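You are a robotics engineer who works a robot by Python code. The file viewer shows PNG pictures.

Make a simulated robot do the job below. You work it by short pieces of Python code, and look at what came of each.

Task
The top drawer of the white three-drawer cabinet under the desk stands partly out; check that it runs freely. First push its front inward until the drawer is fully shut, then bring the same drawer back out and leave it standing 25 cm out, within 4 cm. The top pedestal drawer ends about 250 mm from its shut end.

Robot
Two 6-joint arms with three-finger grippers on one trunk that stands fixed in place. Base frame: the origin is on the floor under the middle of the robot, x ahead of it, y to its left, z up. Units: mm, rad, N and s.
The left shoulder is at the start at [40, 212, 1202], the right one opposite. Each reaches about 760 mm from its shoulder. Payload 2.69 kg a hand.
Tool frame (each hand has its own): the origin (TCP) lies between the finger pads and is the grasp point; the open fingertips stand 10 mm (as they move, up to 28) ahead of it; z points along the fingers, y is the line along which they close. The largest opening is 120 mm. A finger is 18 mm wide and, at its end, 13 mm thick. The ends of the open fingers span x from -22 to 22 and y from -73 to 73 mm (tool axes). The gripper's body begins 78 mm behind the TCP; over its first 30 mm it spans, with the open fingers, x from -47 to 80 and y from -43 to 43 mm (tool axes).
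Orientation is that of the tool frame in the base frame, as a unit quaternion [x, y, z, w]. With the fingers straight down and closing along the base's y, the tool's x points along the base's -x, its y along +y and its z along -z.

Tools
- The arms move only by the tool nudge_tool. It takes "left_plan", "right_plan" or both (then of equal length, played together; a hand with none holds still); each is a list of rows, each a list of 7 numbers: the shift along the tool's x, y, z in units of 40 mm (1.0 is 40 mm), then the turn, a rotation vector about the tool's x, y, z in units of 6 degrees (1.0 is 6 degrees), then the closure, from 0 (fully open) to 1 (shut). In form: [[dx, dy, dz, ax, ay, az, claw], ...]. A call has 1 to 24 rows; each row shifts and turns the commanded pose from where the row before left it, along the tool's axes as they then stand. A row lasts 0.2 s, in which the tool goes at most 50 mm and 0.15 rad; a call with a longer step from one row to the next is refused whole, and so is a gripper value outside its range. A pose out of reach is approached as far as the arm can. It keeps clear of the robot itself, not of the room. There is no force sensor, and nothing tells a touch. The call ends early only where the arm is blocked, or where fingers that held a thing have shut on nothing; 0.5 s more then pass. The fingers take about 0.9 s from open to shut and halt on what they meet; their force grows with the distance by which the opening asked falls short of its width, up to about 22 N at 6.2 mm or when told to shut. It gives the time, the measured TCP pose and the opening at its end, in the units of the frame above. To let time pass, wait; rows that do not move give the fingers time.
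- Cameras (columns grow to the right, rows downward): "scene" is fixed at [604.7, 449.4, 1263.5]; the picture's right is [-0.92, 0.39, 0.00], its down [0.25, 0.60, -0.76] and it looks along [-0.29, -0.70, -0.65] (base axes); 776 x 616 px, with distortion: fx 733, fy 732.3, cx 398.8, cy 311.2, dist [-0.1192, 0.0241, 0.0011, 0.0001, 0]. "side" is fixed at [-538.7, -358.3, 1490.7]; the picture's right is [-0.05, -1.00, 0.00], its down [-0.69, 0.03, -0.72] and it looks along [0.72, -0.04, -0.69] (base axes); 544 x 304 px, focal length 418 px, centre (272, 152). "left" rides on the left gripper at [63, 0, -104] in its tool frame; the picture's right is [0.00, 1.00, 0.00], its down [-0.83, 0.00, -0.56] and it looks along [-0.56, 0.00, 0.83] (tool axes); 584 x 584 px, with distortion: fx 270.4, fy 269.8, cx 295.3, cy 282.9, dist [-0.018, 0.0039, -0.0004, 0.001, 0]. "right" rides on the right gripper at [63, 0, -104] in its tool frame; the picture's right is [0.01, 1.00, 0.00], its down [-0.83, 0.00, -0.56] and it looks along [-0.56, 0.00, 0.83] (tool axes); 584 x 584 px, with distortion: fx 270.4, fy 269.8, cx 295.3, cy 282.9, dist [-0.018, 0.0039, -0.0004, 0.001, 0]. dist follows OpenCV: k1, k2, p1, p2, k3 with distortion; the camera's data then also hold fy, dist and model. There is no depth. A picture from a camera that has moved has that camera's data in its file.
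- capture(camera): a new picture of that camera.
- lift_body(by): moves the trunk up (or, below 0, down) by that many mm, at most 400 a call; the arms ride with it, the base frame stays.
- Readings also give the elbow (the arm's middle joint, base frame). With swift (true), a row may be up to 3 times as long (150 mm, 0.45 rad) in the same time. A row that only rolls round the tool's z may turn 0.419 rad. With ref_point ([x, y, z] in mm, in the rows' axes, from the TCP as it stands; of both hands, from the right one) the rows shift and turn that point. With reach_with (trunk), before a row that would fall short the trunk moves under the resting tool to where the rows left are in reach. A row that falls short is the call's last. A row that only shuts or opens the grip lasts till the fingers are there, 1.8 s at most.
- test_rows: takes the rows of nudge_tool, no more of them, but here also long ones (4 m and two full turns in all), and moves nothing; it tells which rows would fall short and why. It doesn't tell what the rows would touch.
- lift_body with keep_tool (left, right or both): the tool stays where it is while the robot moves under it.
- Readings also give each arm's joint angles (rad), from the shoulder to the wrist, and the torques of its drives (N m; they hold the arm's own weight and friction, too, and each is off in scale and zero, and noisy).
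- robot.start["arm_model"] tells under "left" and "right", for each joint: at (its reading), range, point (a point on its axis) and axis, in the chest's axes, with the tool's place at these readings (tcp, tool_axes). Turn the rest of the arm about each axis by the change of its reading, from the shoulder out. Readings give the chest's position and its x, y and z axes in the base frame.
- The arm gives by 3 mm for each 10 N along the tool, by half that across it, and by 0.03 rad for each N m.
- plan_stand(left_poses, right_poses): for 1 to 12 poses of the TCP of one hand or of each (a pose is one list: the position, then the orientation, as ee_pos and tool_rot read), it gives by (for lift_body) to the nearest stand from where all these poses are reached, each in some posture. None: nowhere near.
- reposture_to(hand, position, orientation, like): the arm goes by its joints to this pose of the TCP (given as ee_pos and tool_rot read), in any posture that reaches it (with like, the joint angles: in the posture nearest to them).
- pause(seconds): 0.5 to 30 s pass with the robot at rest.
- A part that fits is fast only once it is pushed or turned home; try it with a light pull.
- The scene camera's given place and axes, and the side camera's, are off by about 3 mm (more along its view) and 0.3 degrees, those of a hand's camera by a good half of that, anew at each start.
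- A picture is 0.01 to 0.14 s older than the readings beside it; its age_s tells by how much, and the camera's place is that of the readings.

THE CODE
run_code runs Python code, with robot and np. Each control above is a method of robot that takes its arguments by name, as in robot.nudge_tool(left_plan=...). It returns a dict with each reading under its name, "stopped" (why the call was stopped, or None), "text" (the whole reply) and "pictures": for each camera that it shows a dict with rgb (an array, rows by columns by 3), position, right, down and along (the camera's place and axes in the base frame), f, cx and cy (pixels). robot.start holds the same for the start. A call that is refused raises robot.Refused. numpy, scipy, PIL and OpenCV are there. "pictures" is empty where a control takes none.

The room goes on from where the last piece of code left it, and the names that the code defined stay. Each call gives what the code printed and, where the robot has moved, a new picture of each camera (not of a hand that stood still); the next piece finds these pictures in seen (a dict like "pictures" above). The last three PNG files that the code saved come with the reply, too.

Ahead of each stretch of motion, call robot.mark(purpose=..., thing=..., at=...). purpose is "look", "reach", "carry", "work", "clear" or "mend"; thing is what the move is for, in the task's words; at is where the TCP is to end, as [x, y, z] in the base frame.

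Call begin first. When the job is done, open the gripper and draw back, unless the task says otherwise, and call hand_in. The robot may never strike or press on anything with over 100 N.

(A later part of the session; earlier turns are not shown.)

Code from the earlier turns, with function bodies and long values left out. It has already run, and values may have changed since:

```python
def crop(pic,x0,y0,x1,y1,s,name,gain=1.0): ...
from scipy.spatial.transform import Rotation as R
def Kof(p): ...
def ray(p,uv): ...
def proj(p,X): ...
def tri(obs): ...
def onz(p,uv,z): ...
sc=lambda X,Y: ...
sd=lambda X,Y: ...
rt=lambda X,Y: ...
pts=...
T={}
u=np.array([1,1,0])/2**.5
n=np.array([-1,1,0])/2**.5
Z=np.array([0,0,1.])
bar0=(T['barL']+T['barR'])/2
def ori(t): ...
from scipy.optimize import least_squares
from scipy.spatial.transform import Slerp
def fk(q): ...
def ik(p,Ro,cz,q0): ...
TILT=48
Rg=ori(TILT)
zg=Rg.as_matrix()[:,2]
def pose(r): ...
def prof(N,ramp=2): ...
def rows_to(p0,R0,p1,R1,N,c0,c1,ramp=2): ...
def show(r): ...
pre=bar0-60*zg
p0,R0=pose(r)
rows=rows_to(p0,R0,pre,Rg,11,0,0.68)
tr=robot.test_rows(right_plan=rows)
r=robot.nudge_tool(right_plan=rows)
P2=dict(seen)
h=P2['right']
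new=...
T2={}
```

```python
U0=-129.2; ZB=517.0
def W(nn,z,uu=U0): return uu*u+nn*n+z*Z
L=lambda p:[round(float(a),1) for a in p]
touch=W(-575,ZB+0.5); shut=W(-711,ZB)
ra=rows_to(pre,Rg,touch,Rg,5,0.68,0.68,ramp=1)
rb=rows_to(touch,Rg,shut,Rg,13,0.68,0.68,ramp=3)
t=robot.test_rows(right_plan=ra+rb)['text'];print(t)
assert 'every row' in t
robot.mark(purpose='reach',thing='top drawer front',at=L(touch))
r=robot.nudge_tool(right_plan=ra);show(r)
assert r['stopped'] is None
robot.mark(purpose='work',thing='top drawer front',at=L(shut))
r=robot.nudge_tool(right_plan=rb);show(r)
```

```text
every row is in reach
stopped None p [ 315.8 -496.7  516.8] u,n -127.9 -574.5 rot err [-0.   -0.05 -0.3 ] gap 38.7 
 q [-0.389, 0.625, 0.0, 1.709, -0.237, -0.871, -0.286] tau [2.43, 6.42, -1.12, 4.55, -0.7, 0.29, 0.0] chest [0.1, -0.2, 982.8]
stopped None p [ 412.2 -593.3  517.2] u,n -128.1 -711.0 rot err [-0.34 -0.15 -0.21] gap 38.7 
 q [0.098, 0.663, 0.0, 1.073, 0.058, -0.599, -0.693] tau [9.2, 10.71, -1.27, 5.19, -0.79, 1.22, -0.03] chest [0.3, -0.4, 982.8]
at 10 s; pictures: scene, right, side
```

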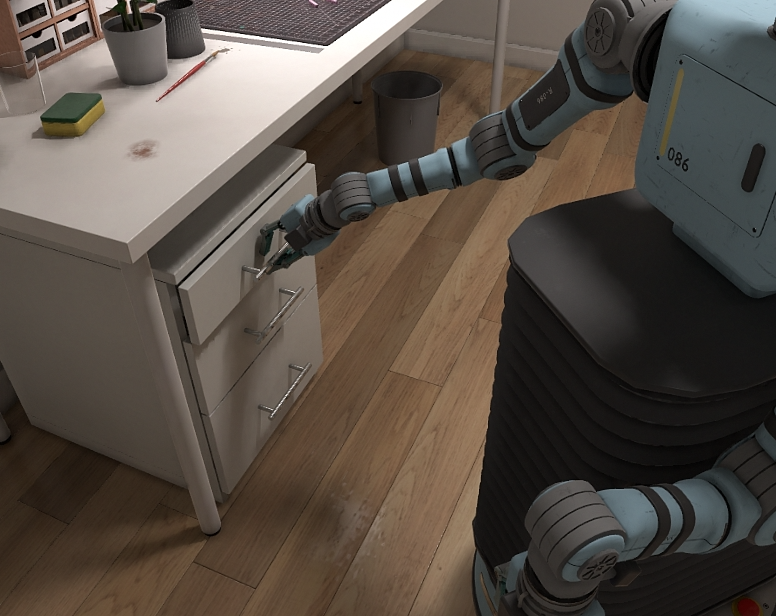

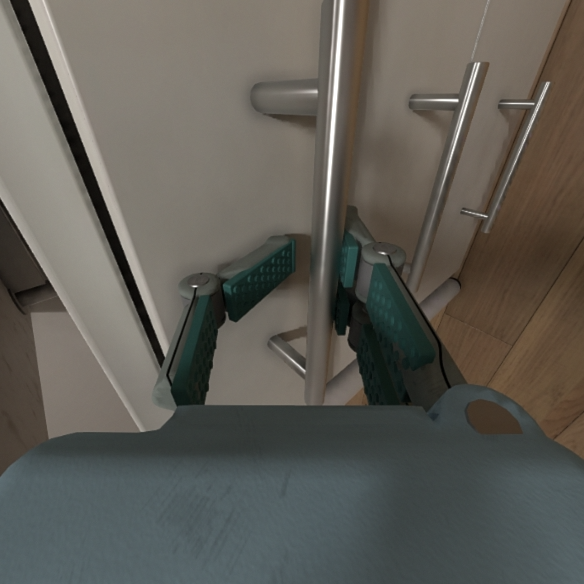

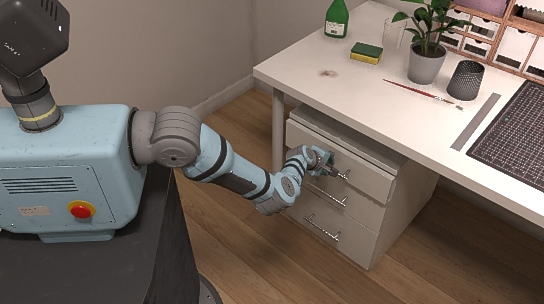

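```python
P3=dict(seen);h=P3['right']
def fit_shift(X,obs):
    s=least_squares(lambda d:np.concatenate([proj(p,X+d[0]*n)[0]-uv for p,uv in obs]),[-100.]);return round(s.x[0],1),s.fun.round(1)
print('postR',fit_shift(T2['postR'],[(h,np.array([260,98.]))]))
print('postL',fit_shift(T2['postL'],[(h,np.array([275,342.]))]))
print('barL',fit_shift(T2['barL'],[(h,np.array([315,402.]))]))
crop(P3['scene'],140,130,400,400,4,'a.png',1.4)
crop(h,130,130,460,420,3,'b.png',1.5)
crop(P3['side'],270,90,420,250,7,'c.png',1.3)
```

```text
postR (np.float64(-113.0), array([0. , 2.7]))
postL (np.float64(-112.3), array([-0.4,  0.5]))
barL (np.float64(-111.9), array([ 0.6, -0.6]))
at 10 s; pictures: a.png, b.png, c.png
```

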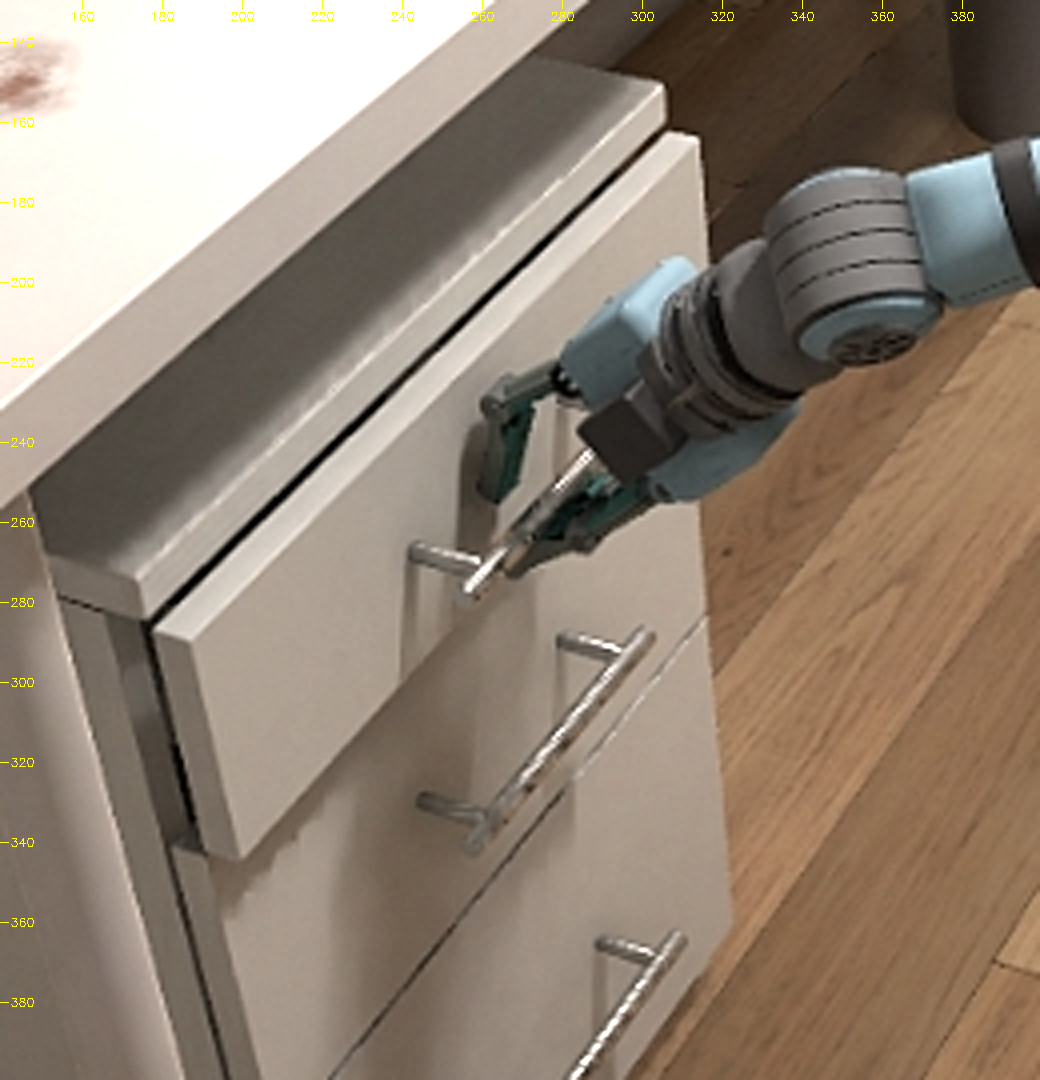

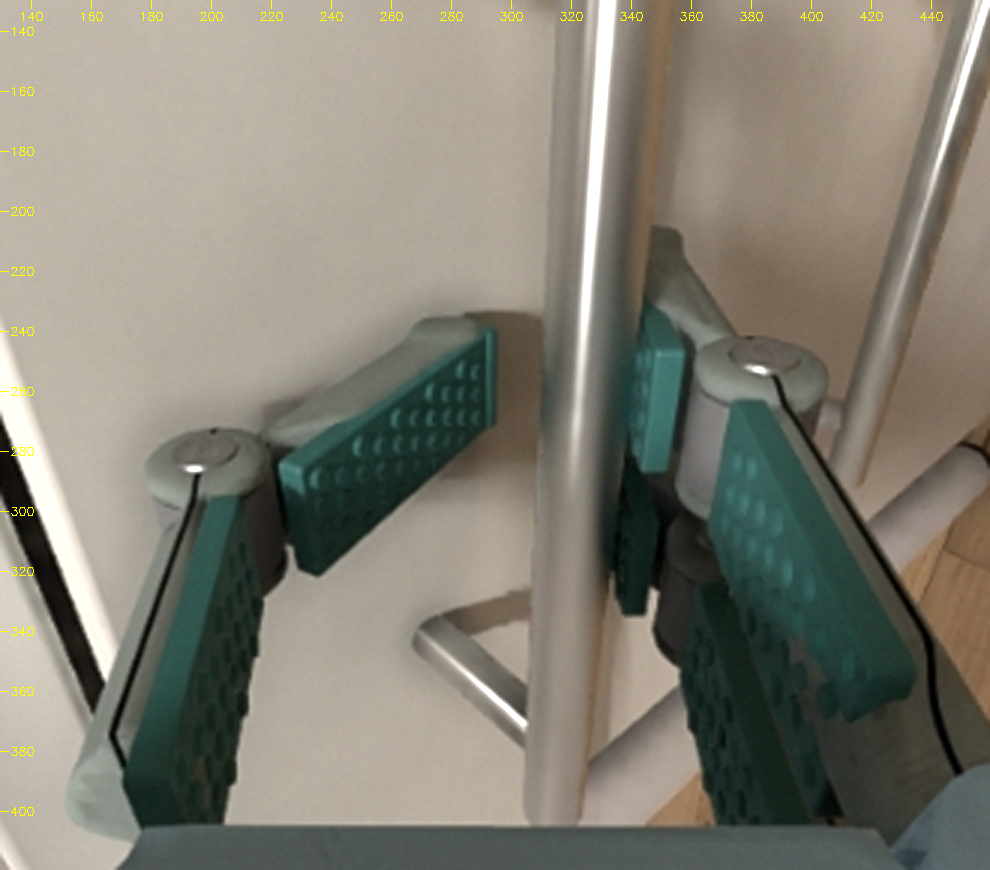

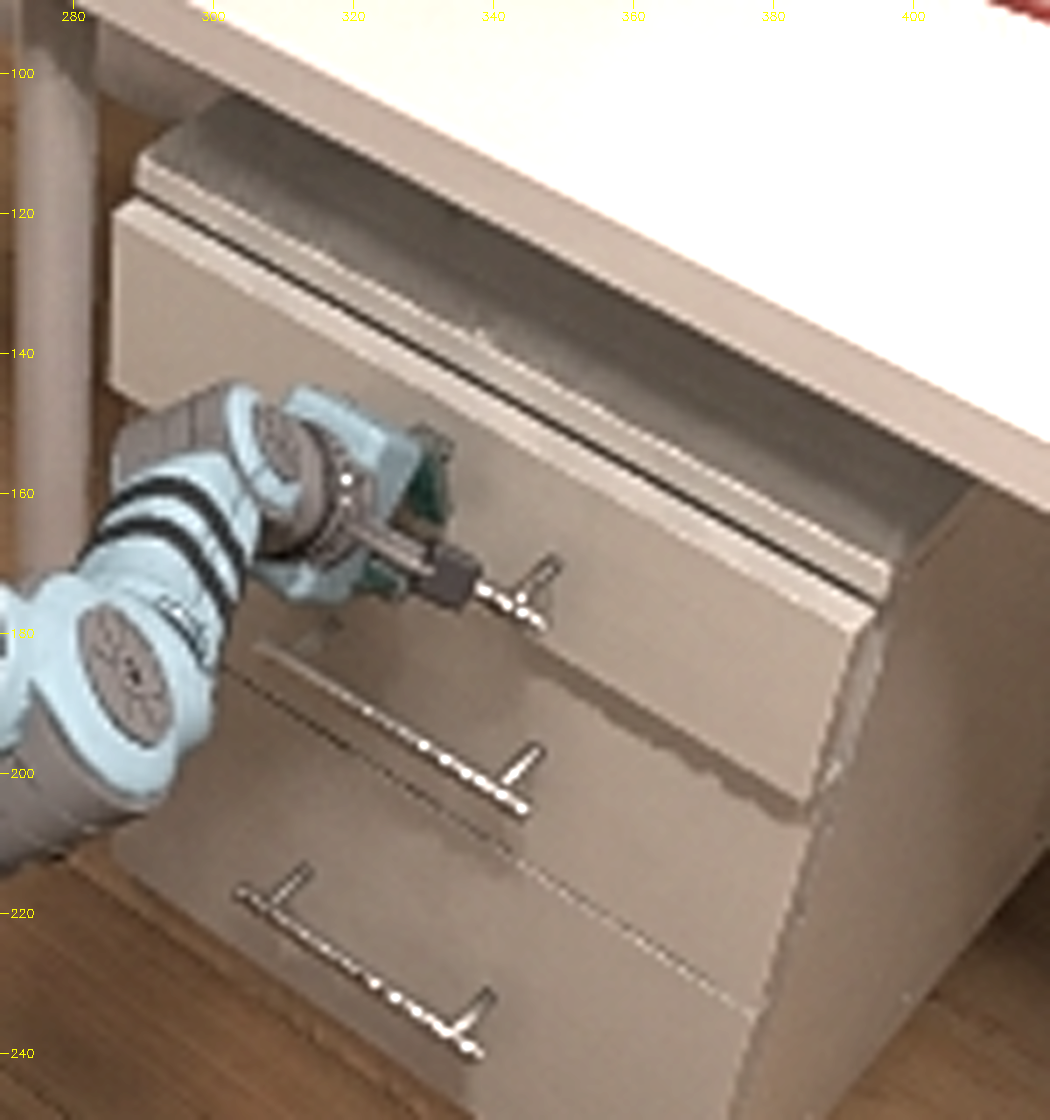

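```python
shut2=W(-732,ZB)
rb=rows_to(shut,Rg,shut2,Rg,4,0.68,0.68,ramp=1)
t=robot.test_rows(right_plan=rb)['text'];print(t)
assert 'every row' in t
robot.mark(purpose='work',thing='top drawer front',at=L(shut2))
r=robot.nudge_tool(right_plan=rb);show(r)
pc=robot.capture(camera='scene')['pictures']['scene']
crop(pc,140,130,400,400,4,'a.png',1.4)
pc=robot.capture(camera='side')['pictures']['side']
crop(pc,270,90,420,250,7,'c.png',1.3)
```

```text
every row is in reach
stopped None p [ 425.2 -605.2  517.5] u,n -127.3 -728.6 rot err [-0.42 -0.04 -0.21] gap 40.7 
 q [0.199, 0.654, 0.0, 0.929, 0.099, -0.541, -0.791] tau [11.83, 11.87, -1.03, 6.11, -0.97, 1.99, -0.02] chest [-0.4, 0.4, 982.8]
at 11 s; pictures: scene, right, side, a.png, c.png
```

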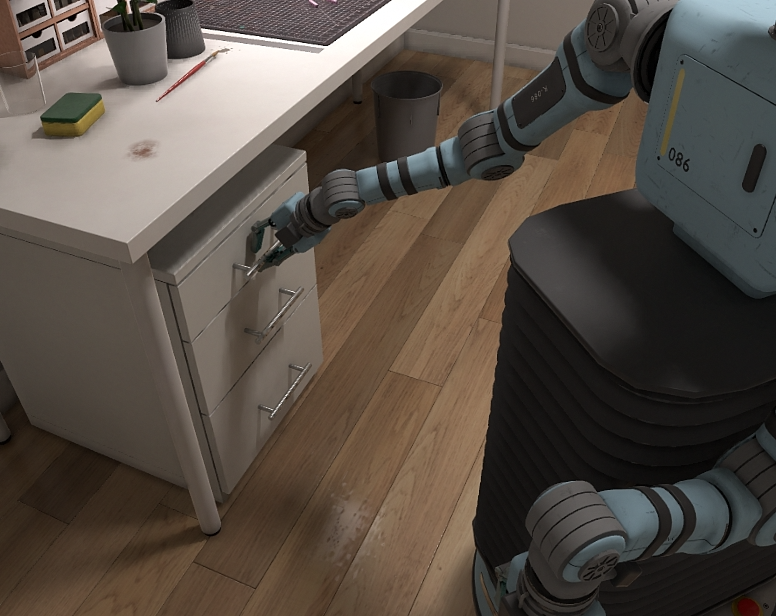

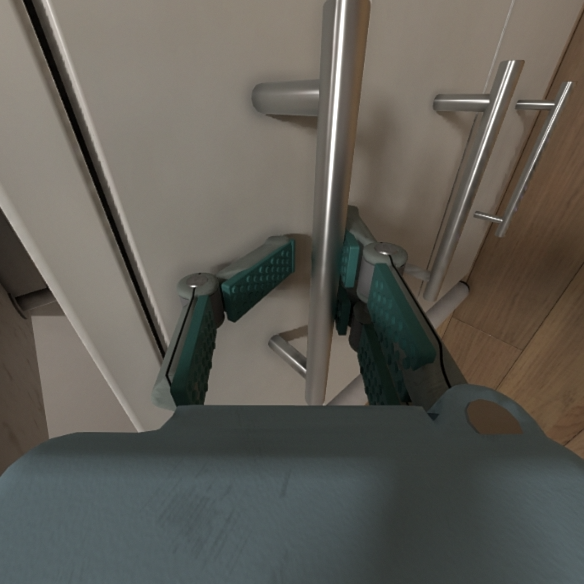

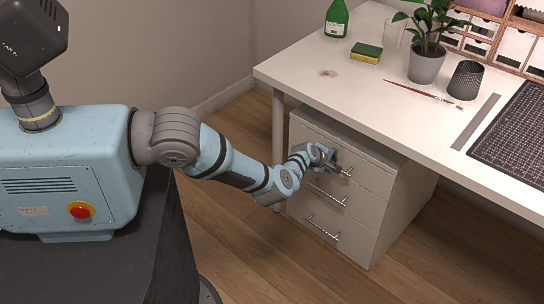

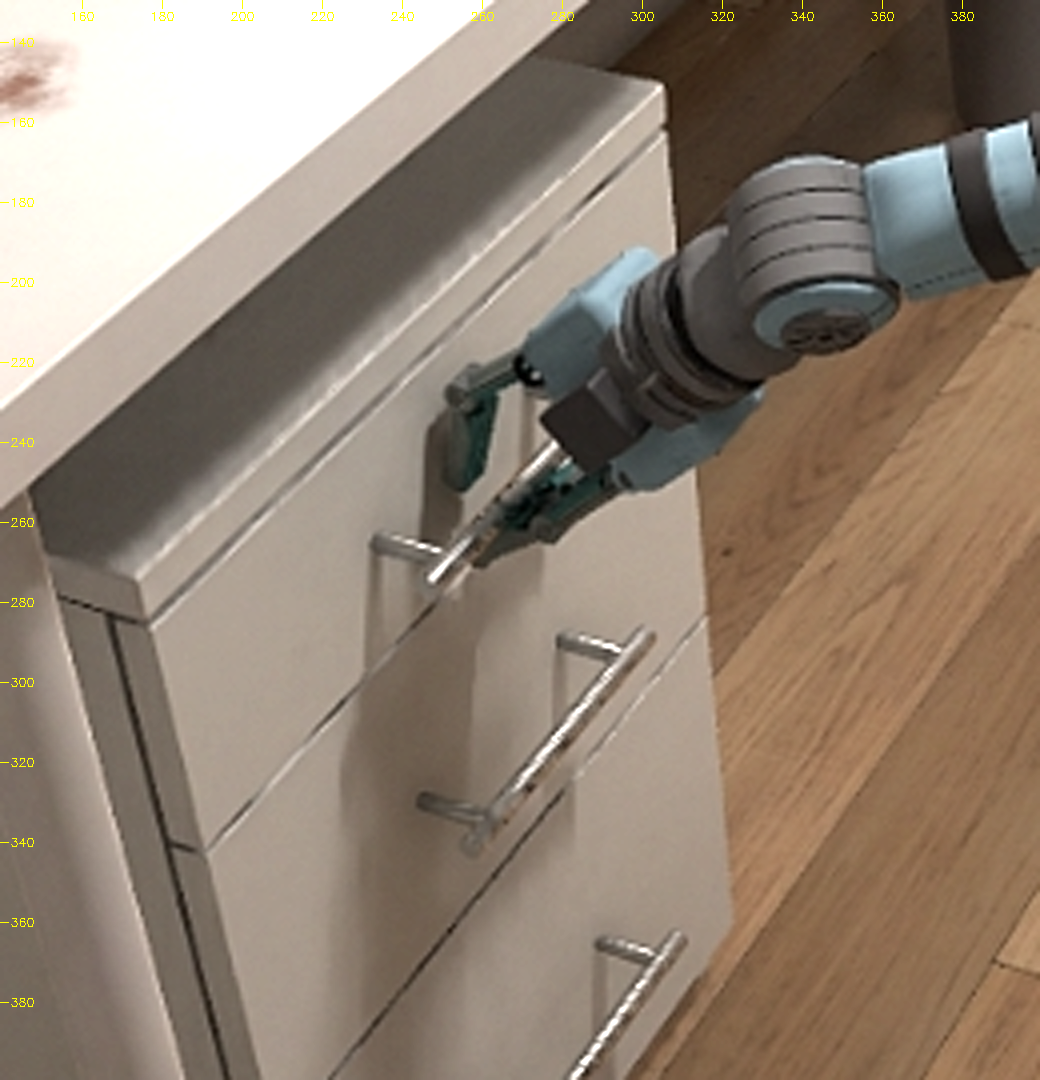

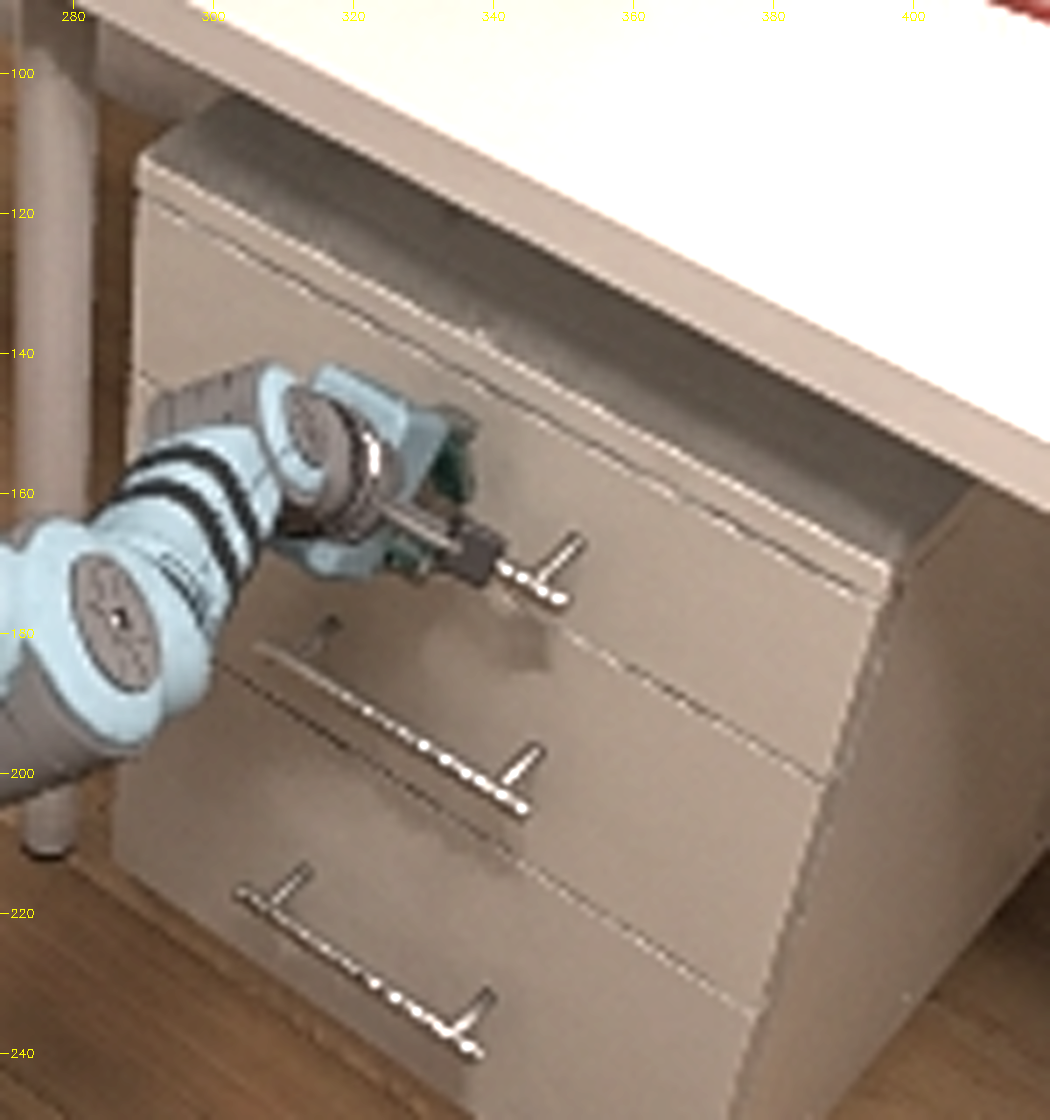

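```python
P4=dict(seen)
grip=W(-711,ZB)
rc=rows_to(shut2,Rg,grip,Rg,3,0.68,0.74,ramp=1)+[[0,0,0,0,0,0,1.0]]
robot.mark(purpose='reach',thing='top drawer handle',at=L(grip))
r=robot.nudge_tool(right_plan=rc);show(r)
pc=robot.capture(camera='scene')['pictures']['scene']
crop(pc,140,130,400,400,4,'a.png',1.4)
```

```text
stopped None p [ 411.5 -592.3  518. ] u,n -127.8 -709.8 rot err [ 0.24  0.16 -0.05] gap 10.8 
 q [0.091, 0.663, 0.0, 1.079, 0.037, -0.599, -0.67] tau [5.85, 7.56, -1.18, 4.0, -0.2, 0.41, 0.07] chest [0.1, 0.0, 982.9]
at 13 s; pictures: scene, right, side, a.png
```

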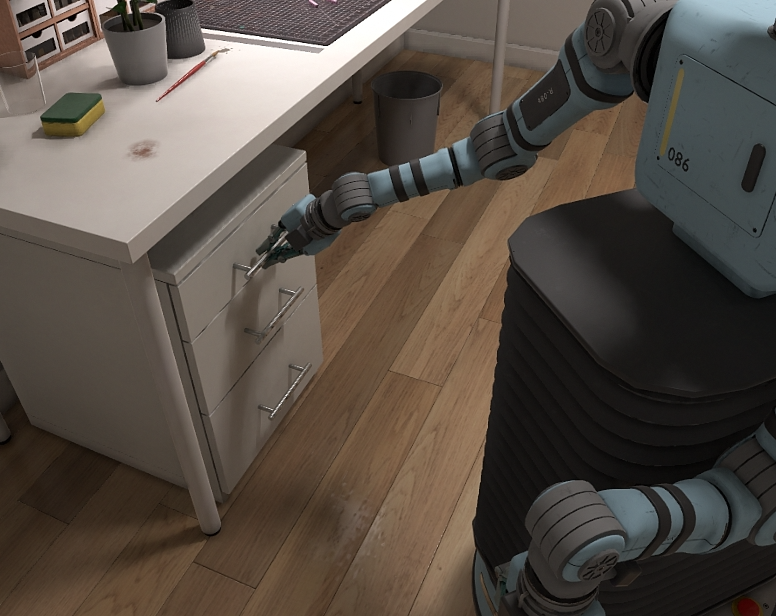

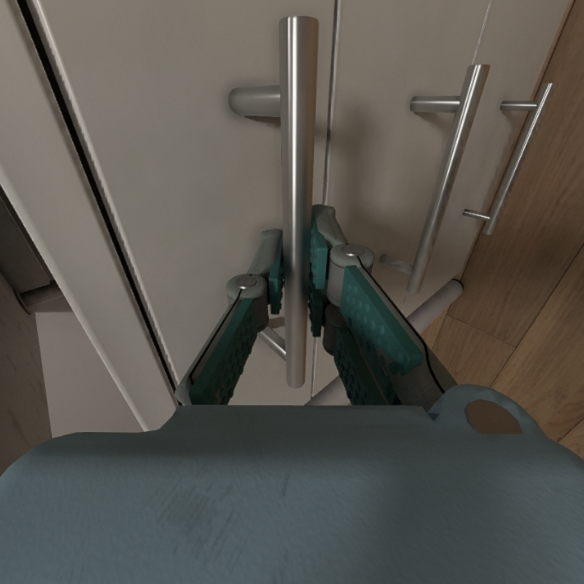

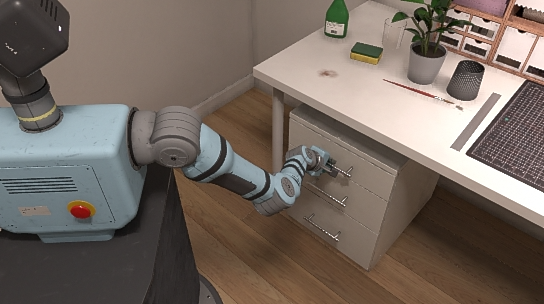

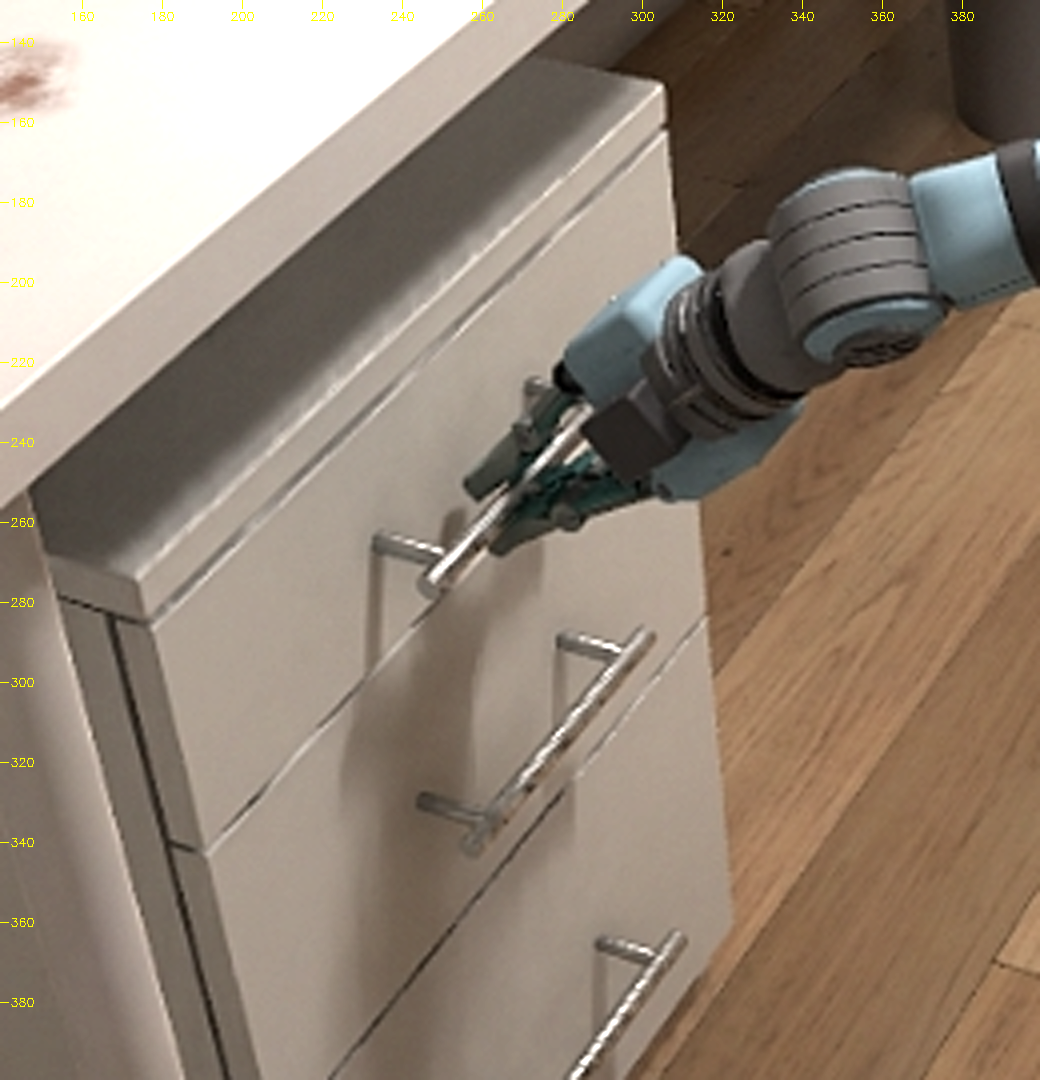

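```python
out=W(-461,ZB)
rd=rows_to(grip,Rg,out,Rg,20,1.0,1.0,ramp=4)
t=robot.test_rows(right_plan=rd)['text'];print(t)
assert 'every row' in t
robot.mark(purpose='work',thing='top drawer',at=L(out))
r=robot.nudge_tool(right_plan=rd);show(r)
pc=robot.capture(camera='scene')['pictures']['scene']
crop(pc,160,130,460,400,4,'a.png',1.4)
ps=robot.capture(camera='side')['pictures']['side']
crop(ps,230,90,410,270,6,'c.png',1.3)
```

```text
every row is in reach
stopped None p [ 234.3 -417.4  518.1] u,n -129.5 -460.8 rot err [ 0.34  0.2  -0.07] gap 10.8 
 q [-0.658, 0.41, 0.0, 1.991, -0.524, -0.942, -0.216] tau [-1.83, 0.56, -1.1, 4.52, 0.33, 0.49, 0.0] chest [-0.1, 0.0, 982.9]
at 17 s; pictures: scene, right, side, a.png, c.png
```

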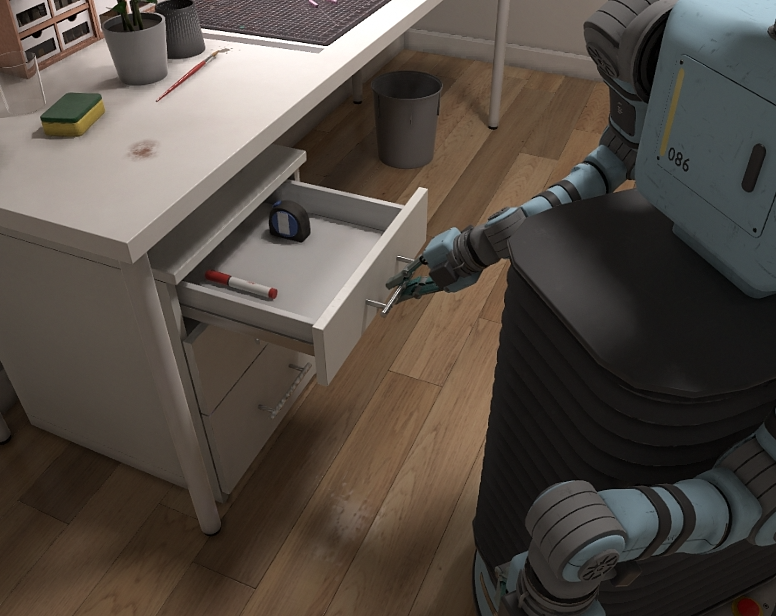

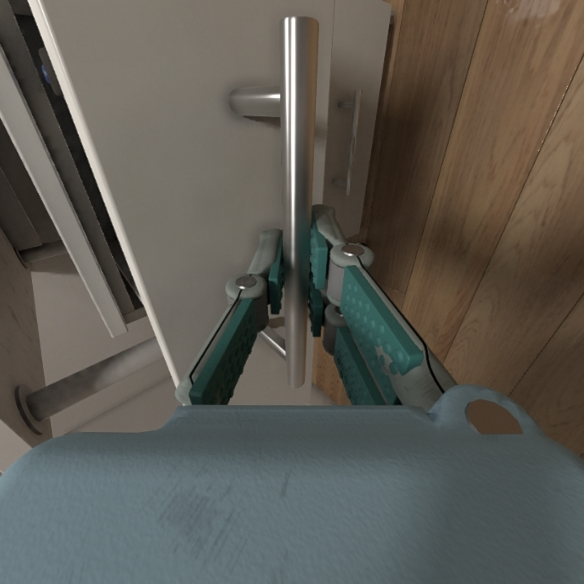

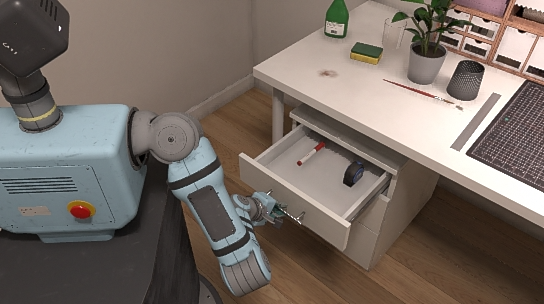

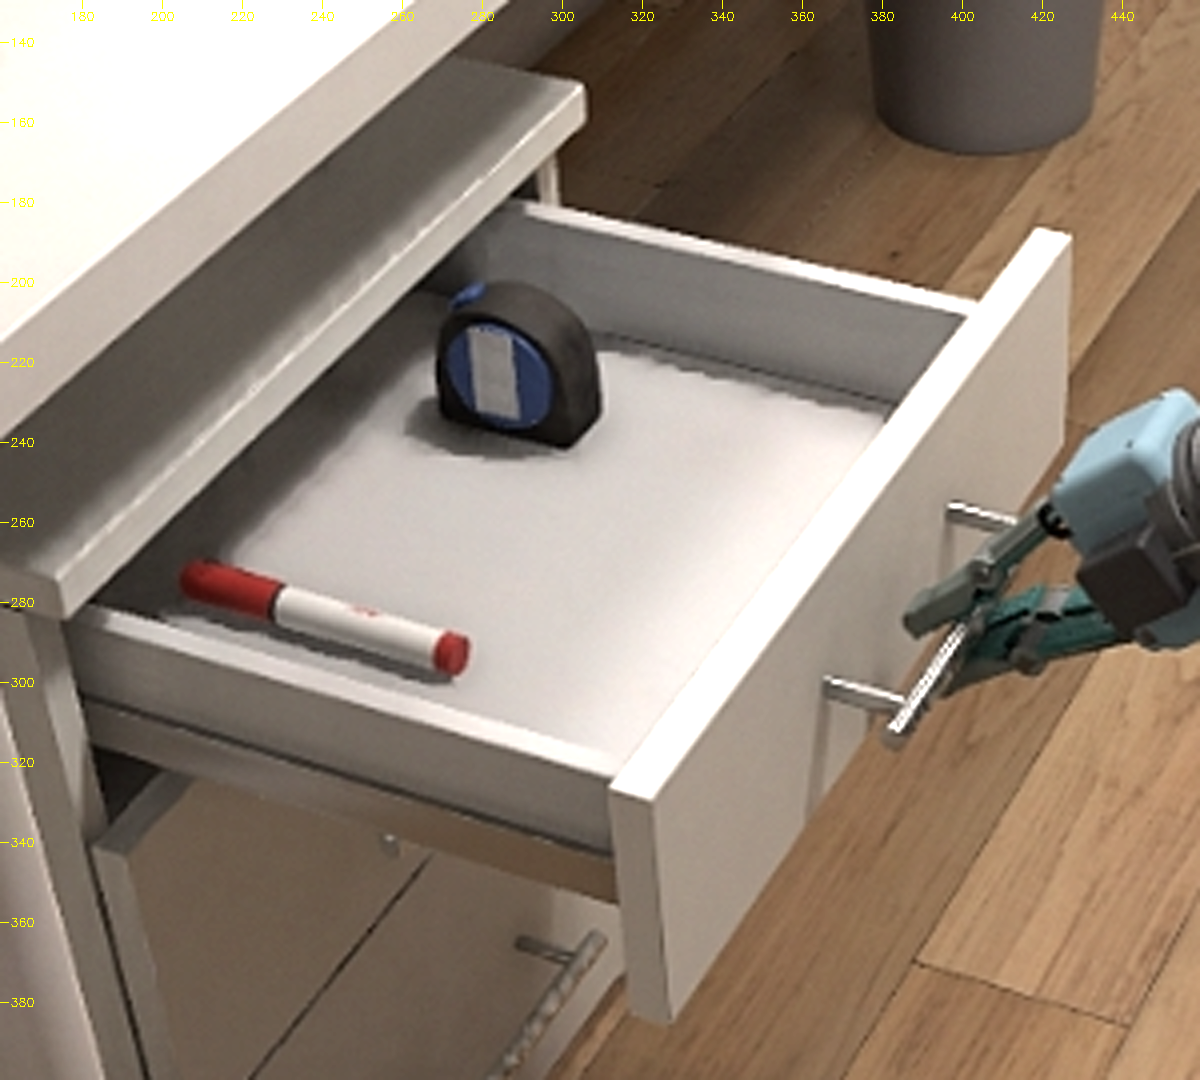

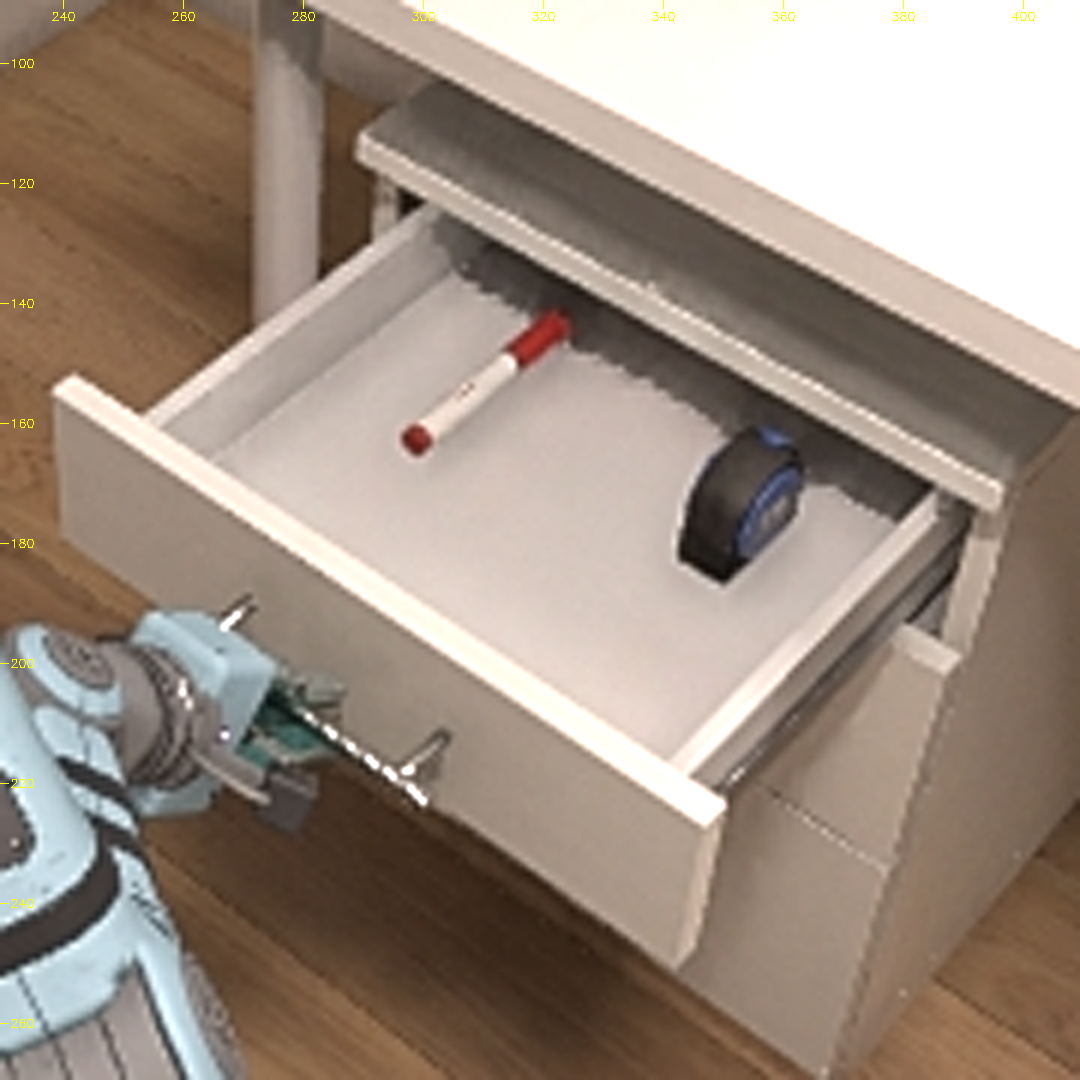

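```python
print('scene check, mm out:',[130+fit_shift(T[k],[(pc,np.array([160+X/4-.5,130+Y/4-.5]))])[0] for k,(X,Y) in {'frontTL':(651,799),'frontTR':(1072,236),'barL':(893,738)}.items()])
re=[[0,0,0,0,0,0,0.82]]+[[0,0,-d/40,0,0,0,c] for d,c in zip((7,14,18,18,16,11,6),(0.78,0.68,0.55,0.4,0.24,0.1,0.0))]
t=robot.test_rows(right_plan=re)['text'];print(t)
assert 'every row' in t
robot.mark(purpose='clear',thing='top drawer',at=L(out-90*zg))
r=robot.nudge_tool(right_plan=re);show(r)
pc2=robot.capture(camera='scene')['pictures']['scene']
crop(pc2,160,130,460,400,4,'a.png',1.4)
```

```text
scene check, mm out: [np.float64(248.7), np.float64(252.3), np.float64(248.6)]
every row is in reach
stopped None p [ 186.6 -369.1  576.5] u,n -129.0 -392.9 rot err [-0.23  0.04  0.1 ] gap 120.0 
 q [-0.878, 0.284, 0.0, 2.344, -0.604, -1.061, -0.323] tau [-2.69, 0.84, -1.04, 5.22, -0.86, 0.42, 0.05] chest [-0.0, 0.0, 982.8]
at 19 s; pictures: scene, right, side, a.png
```

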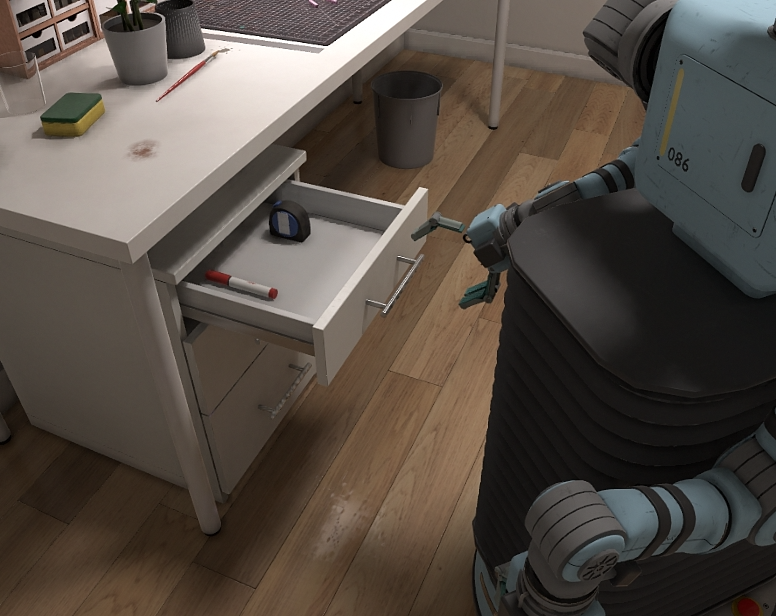

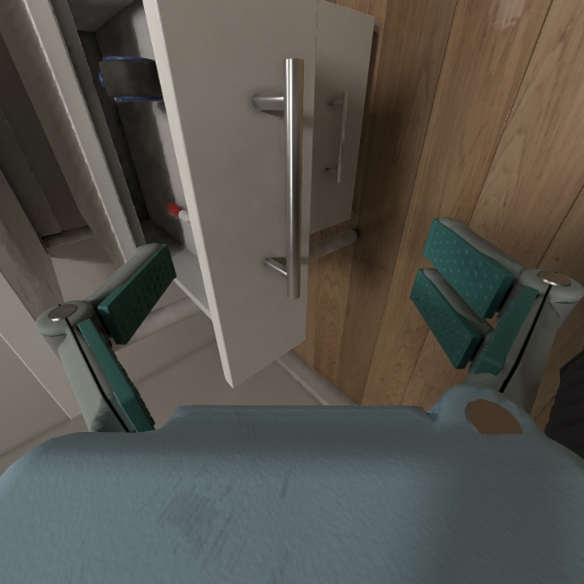

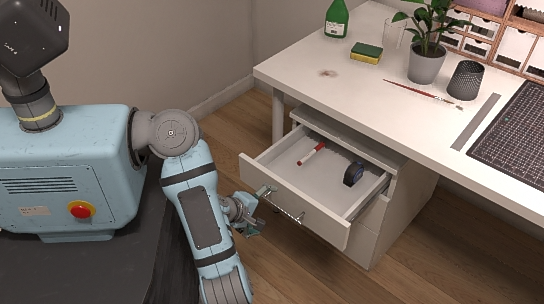

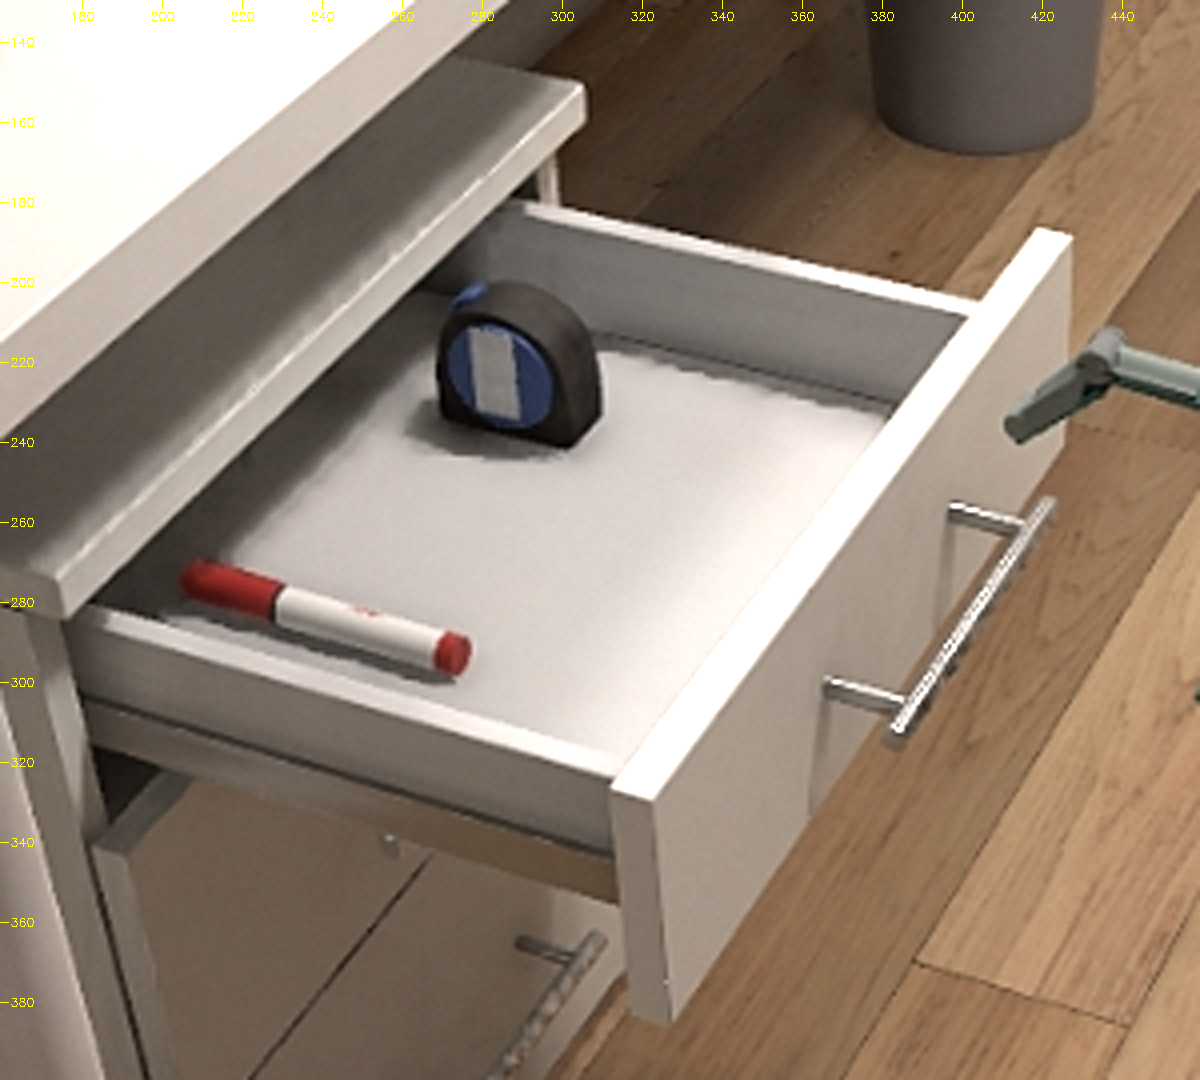

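Request:
hand_in()

```text
Handed in.
```

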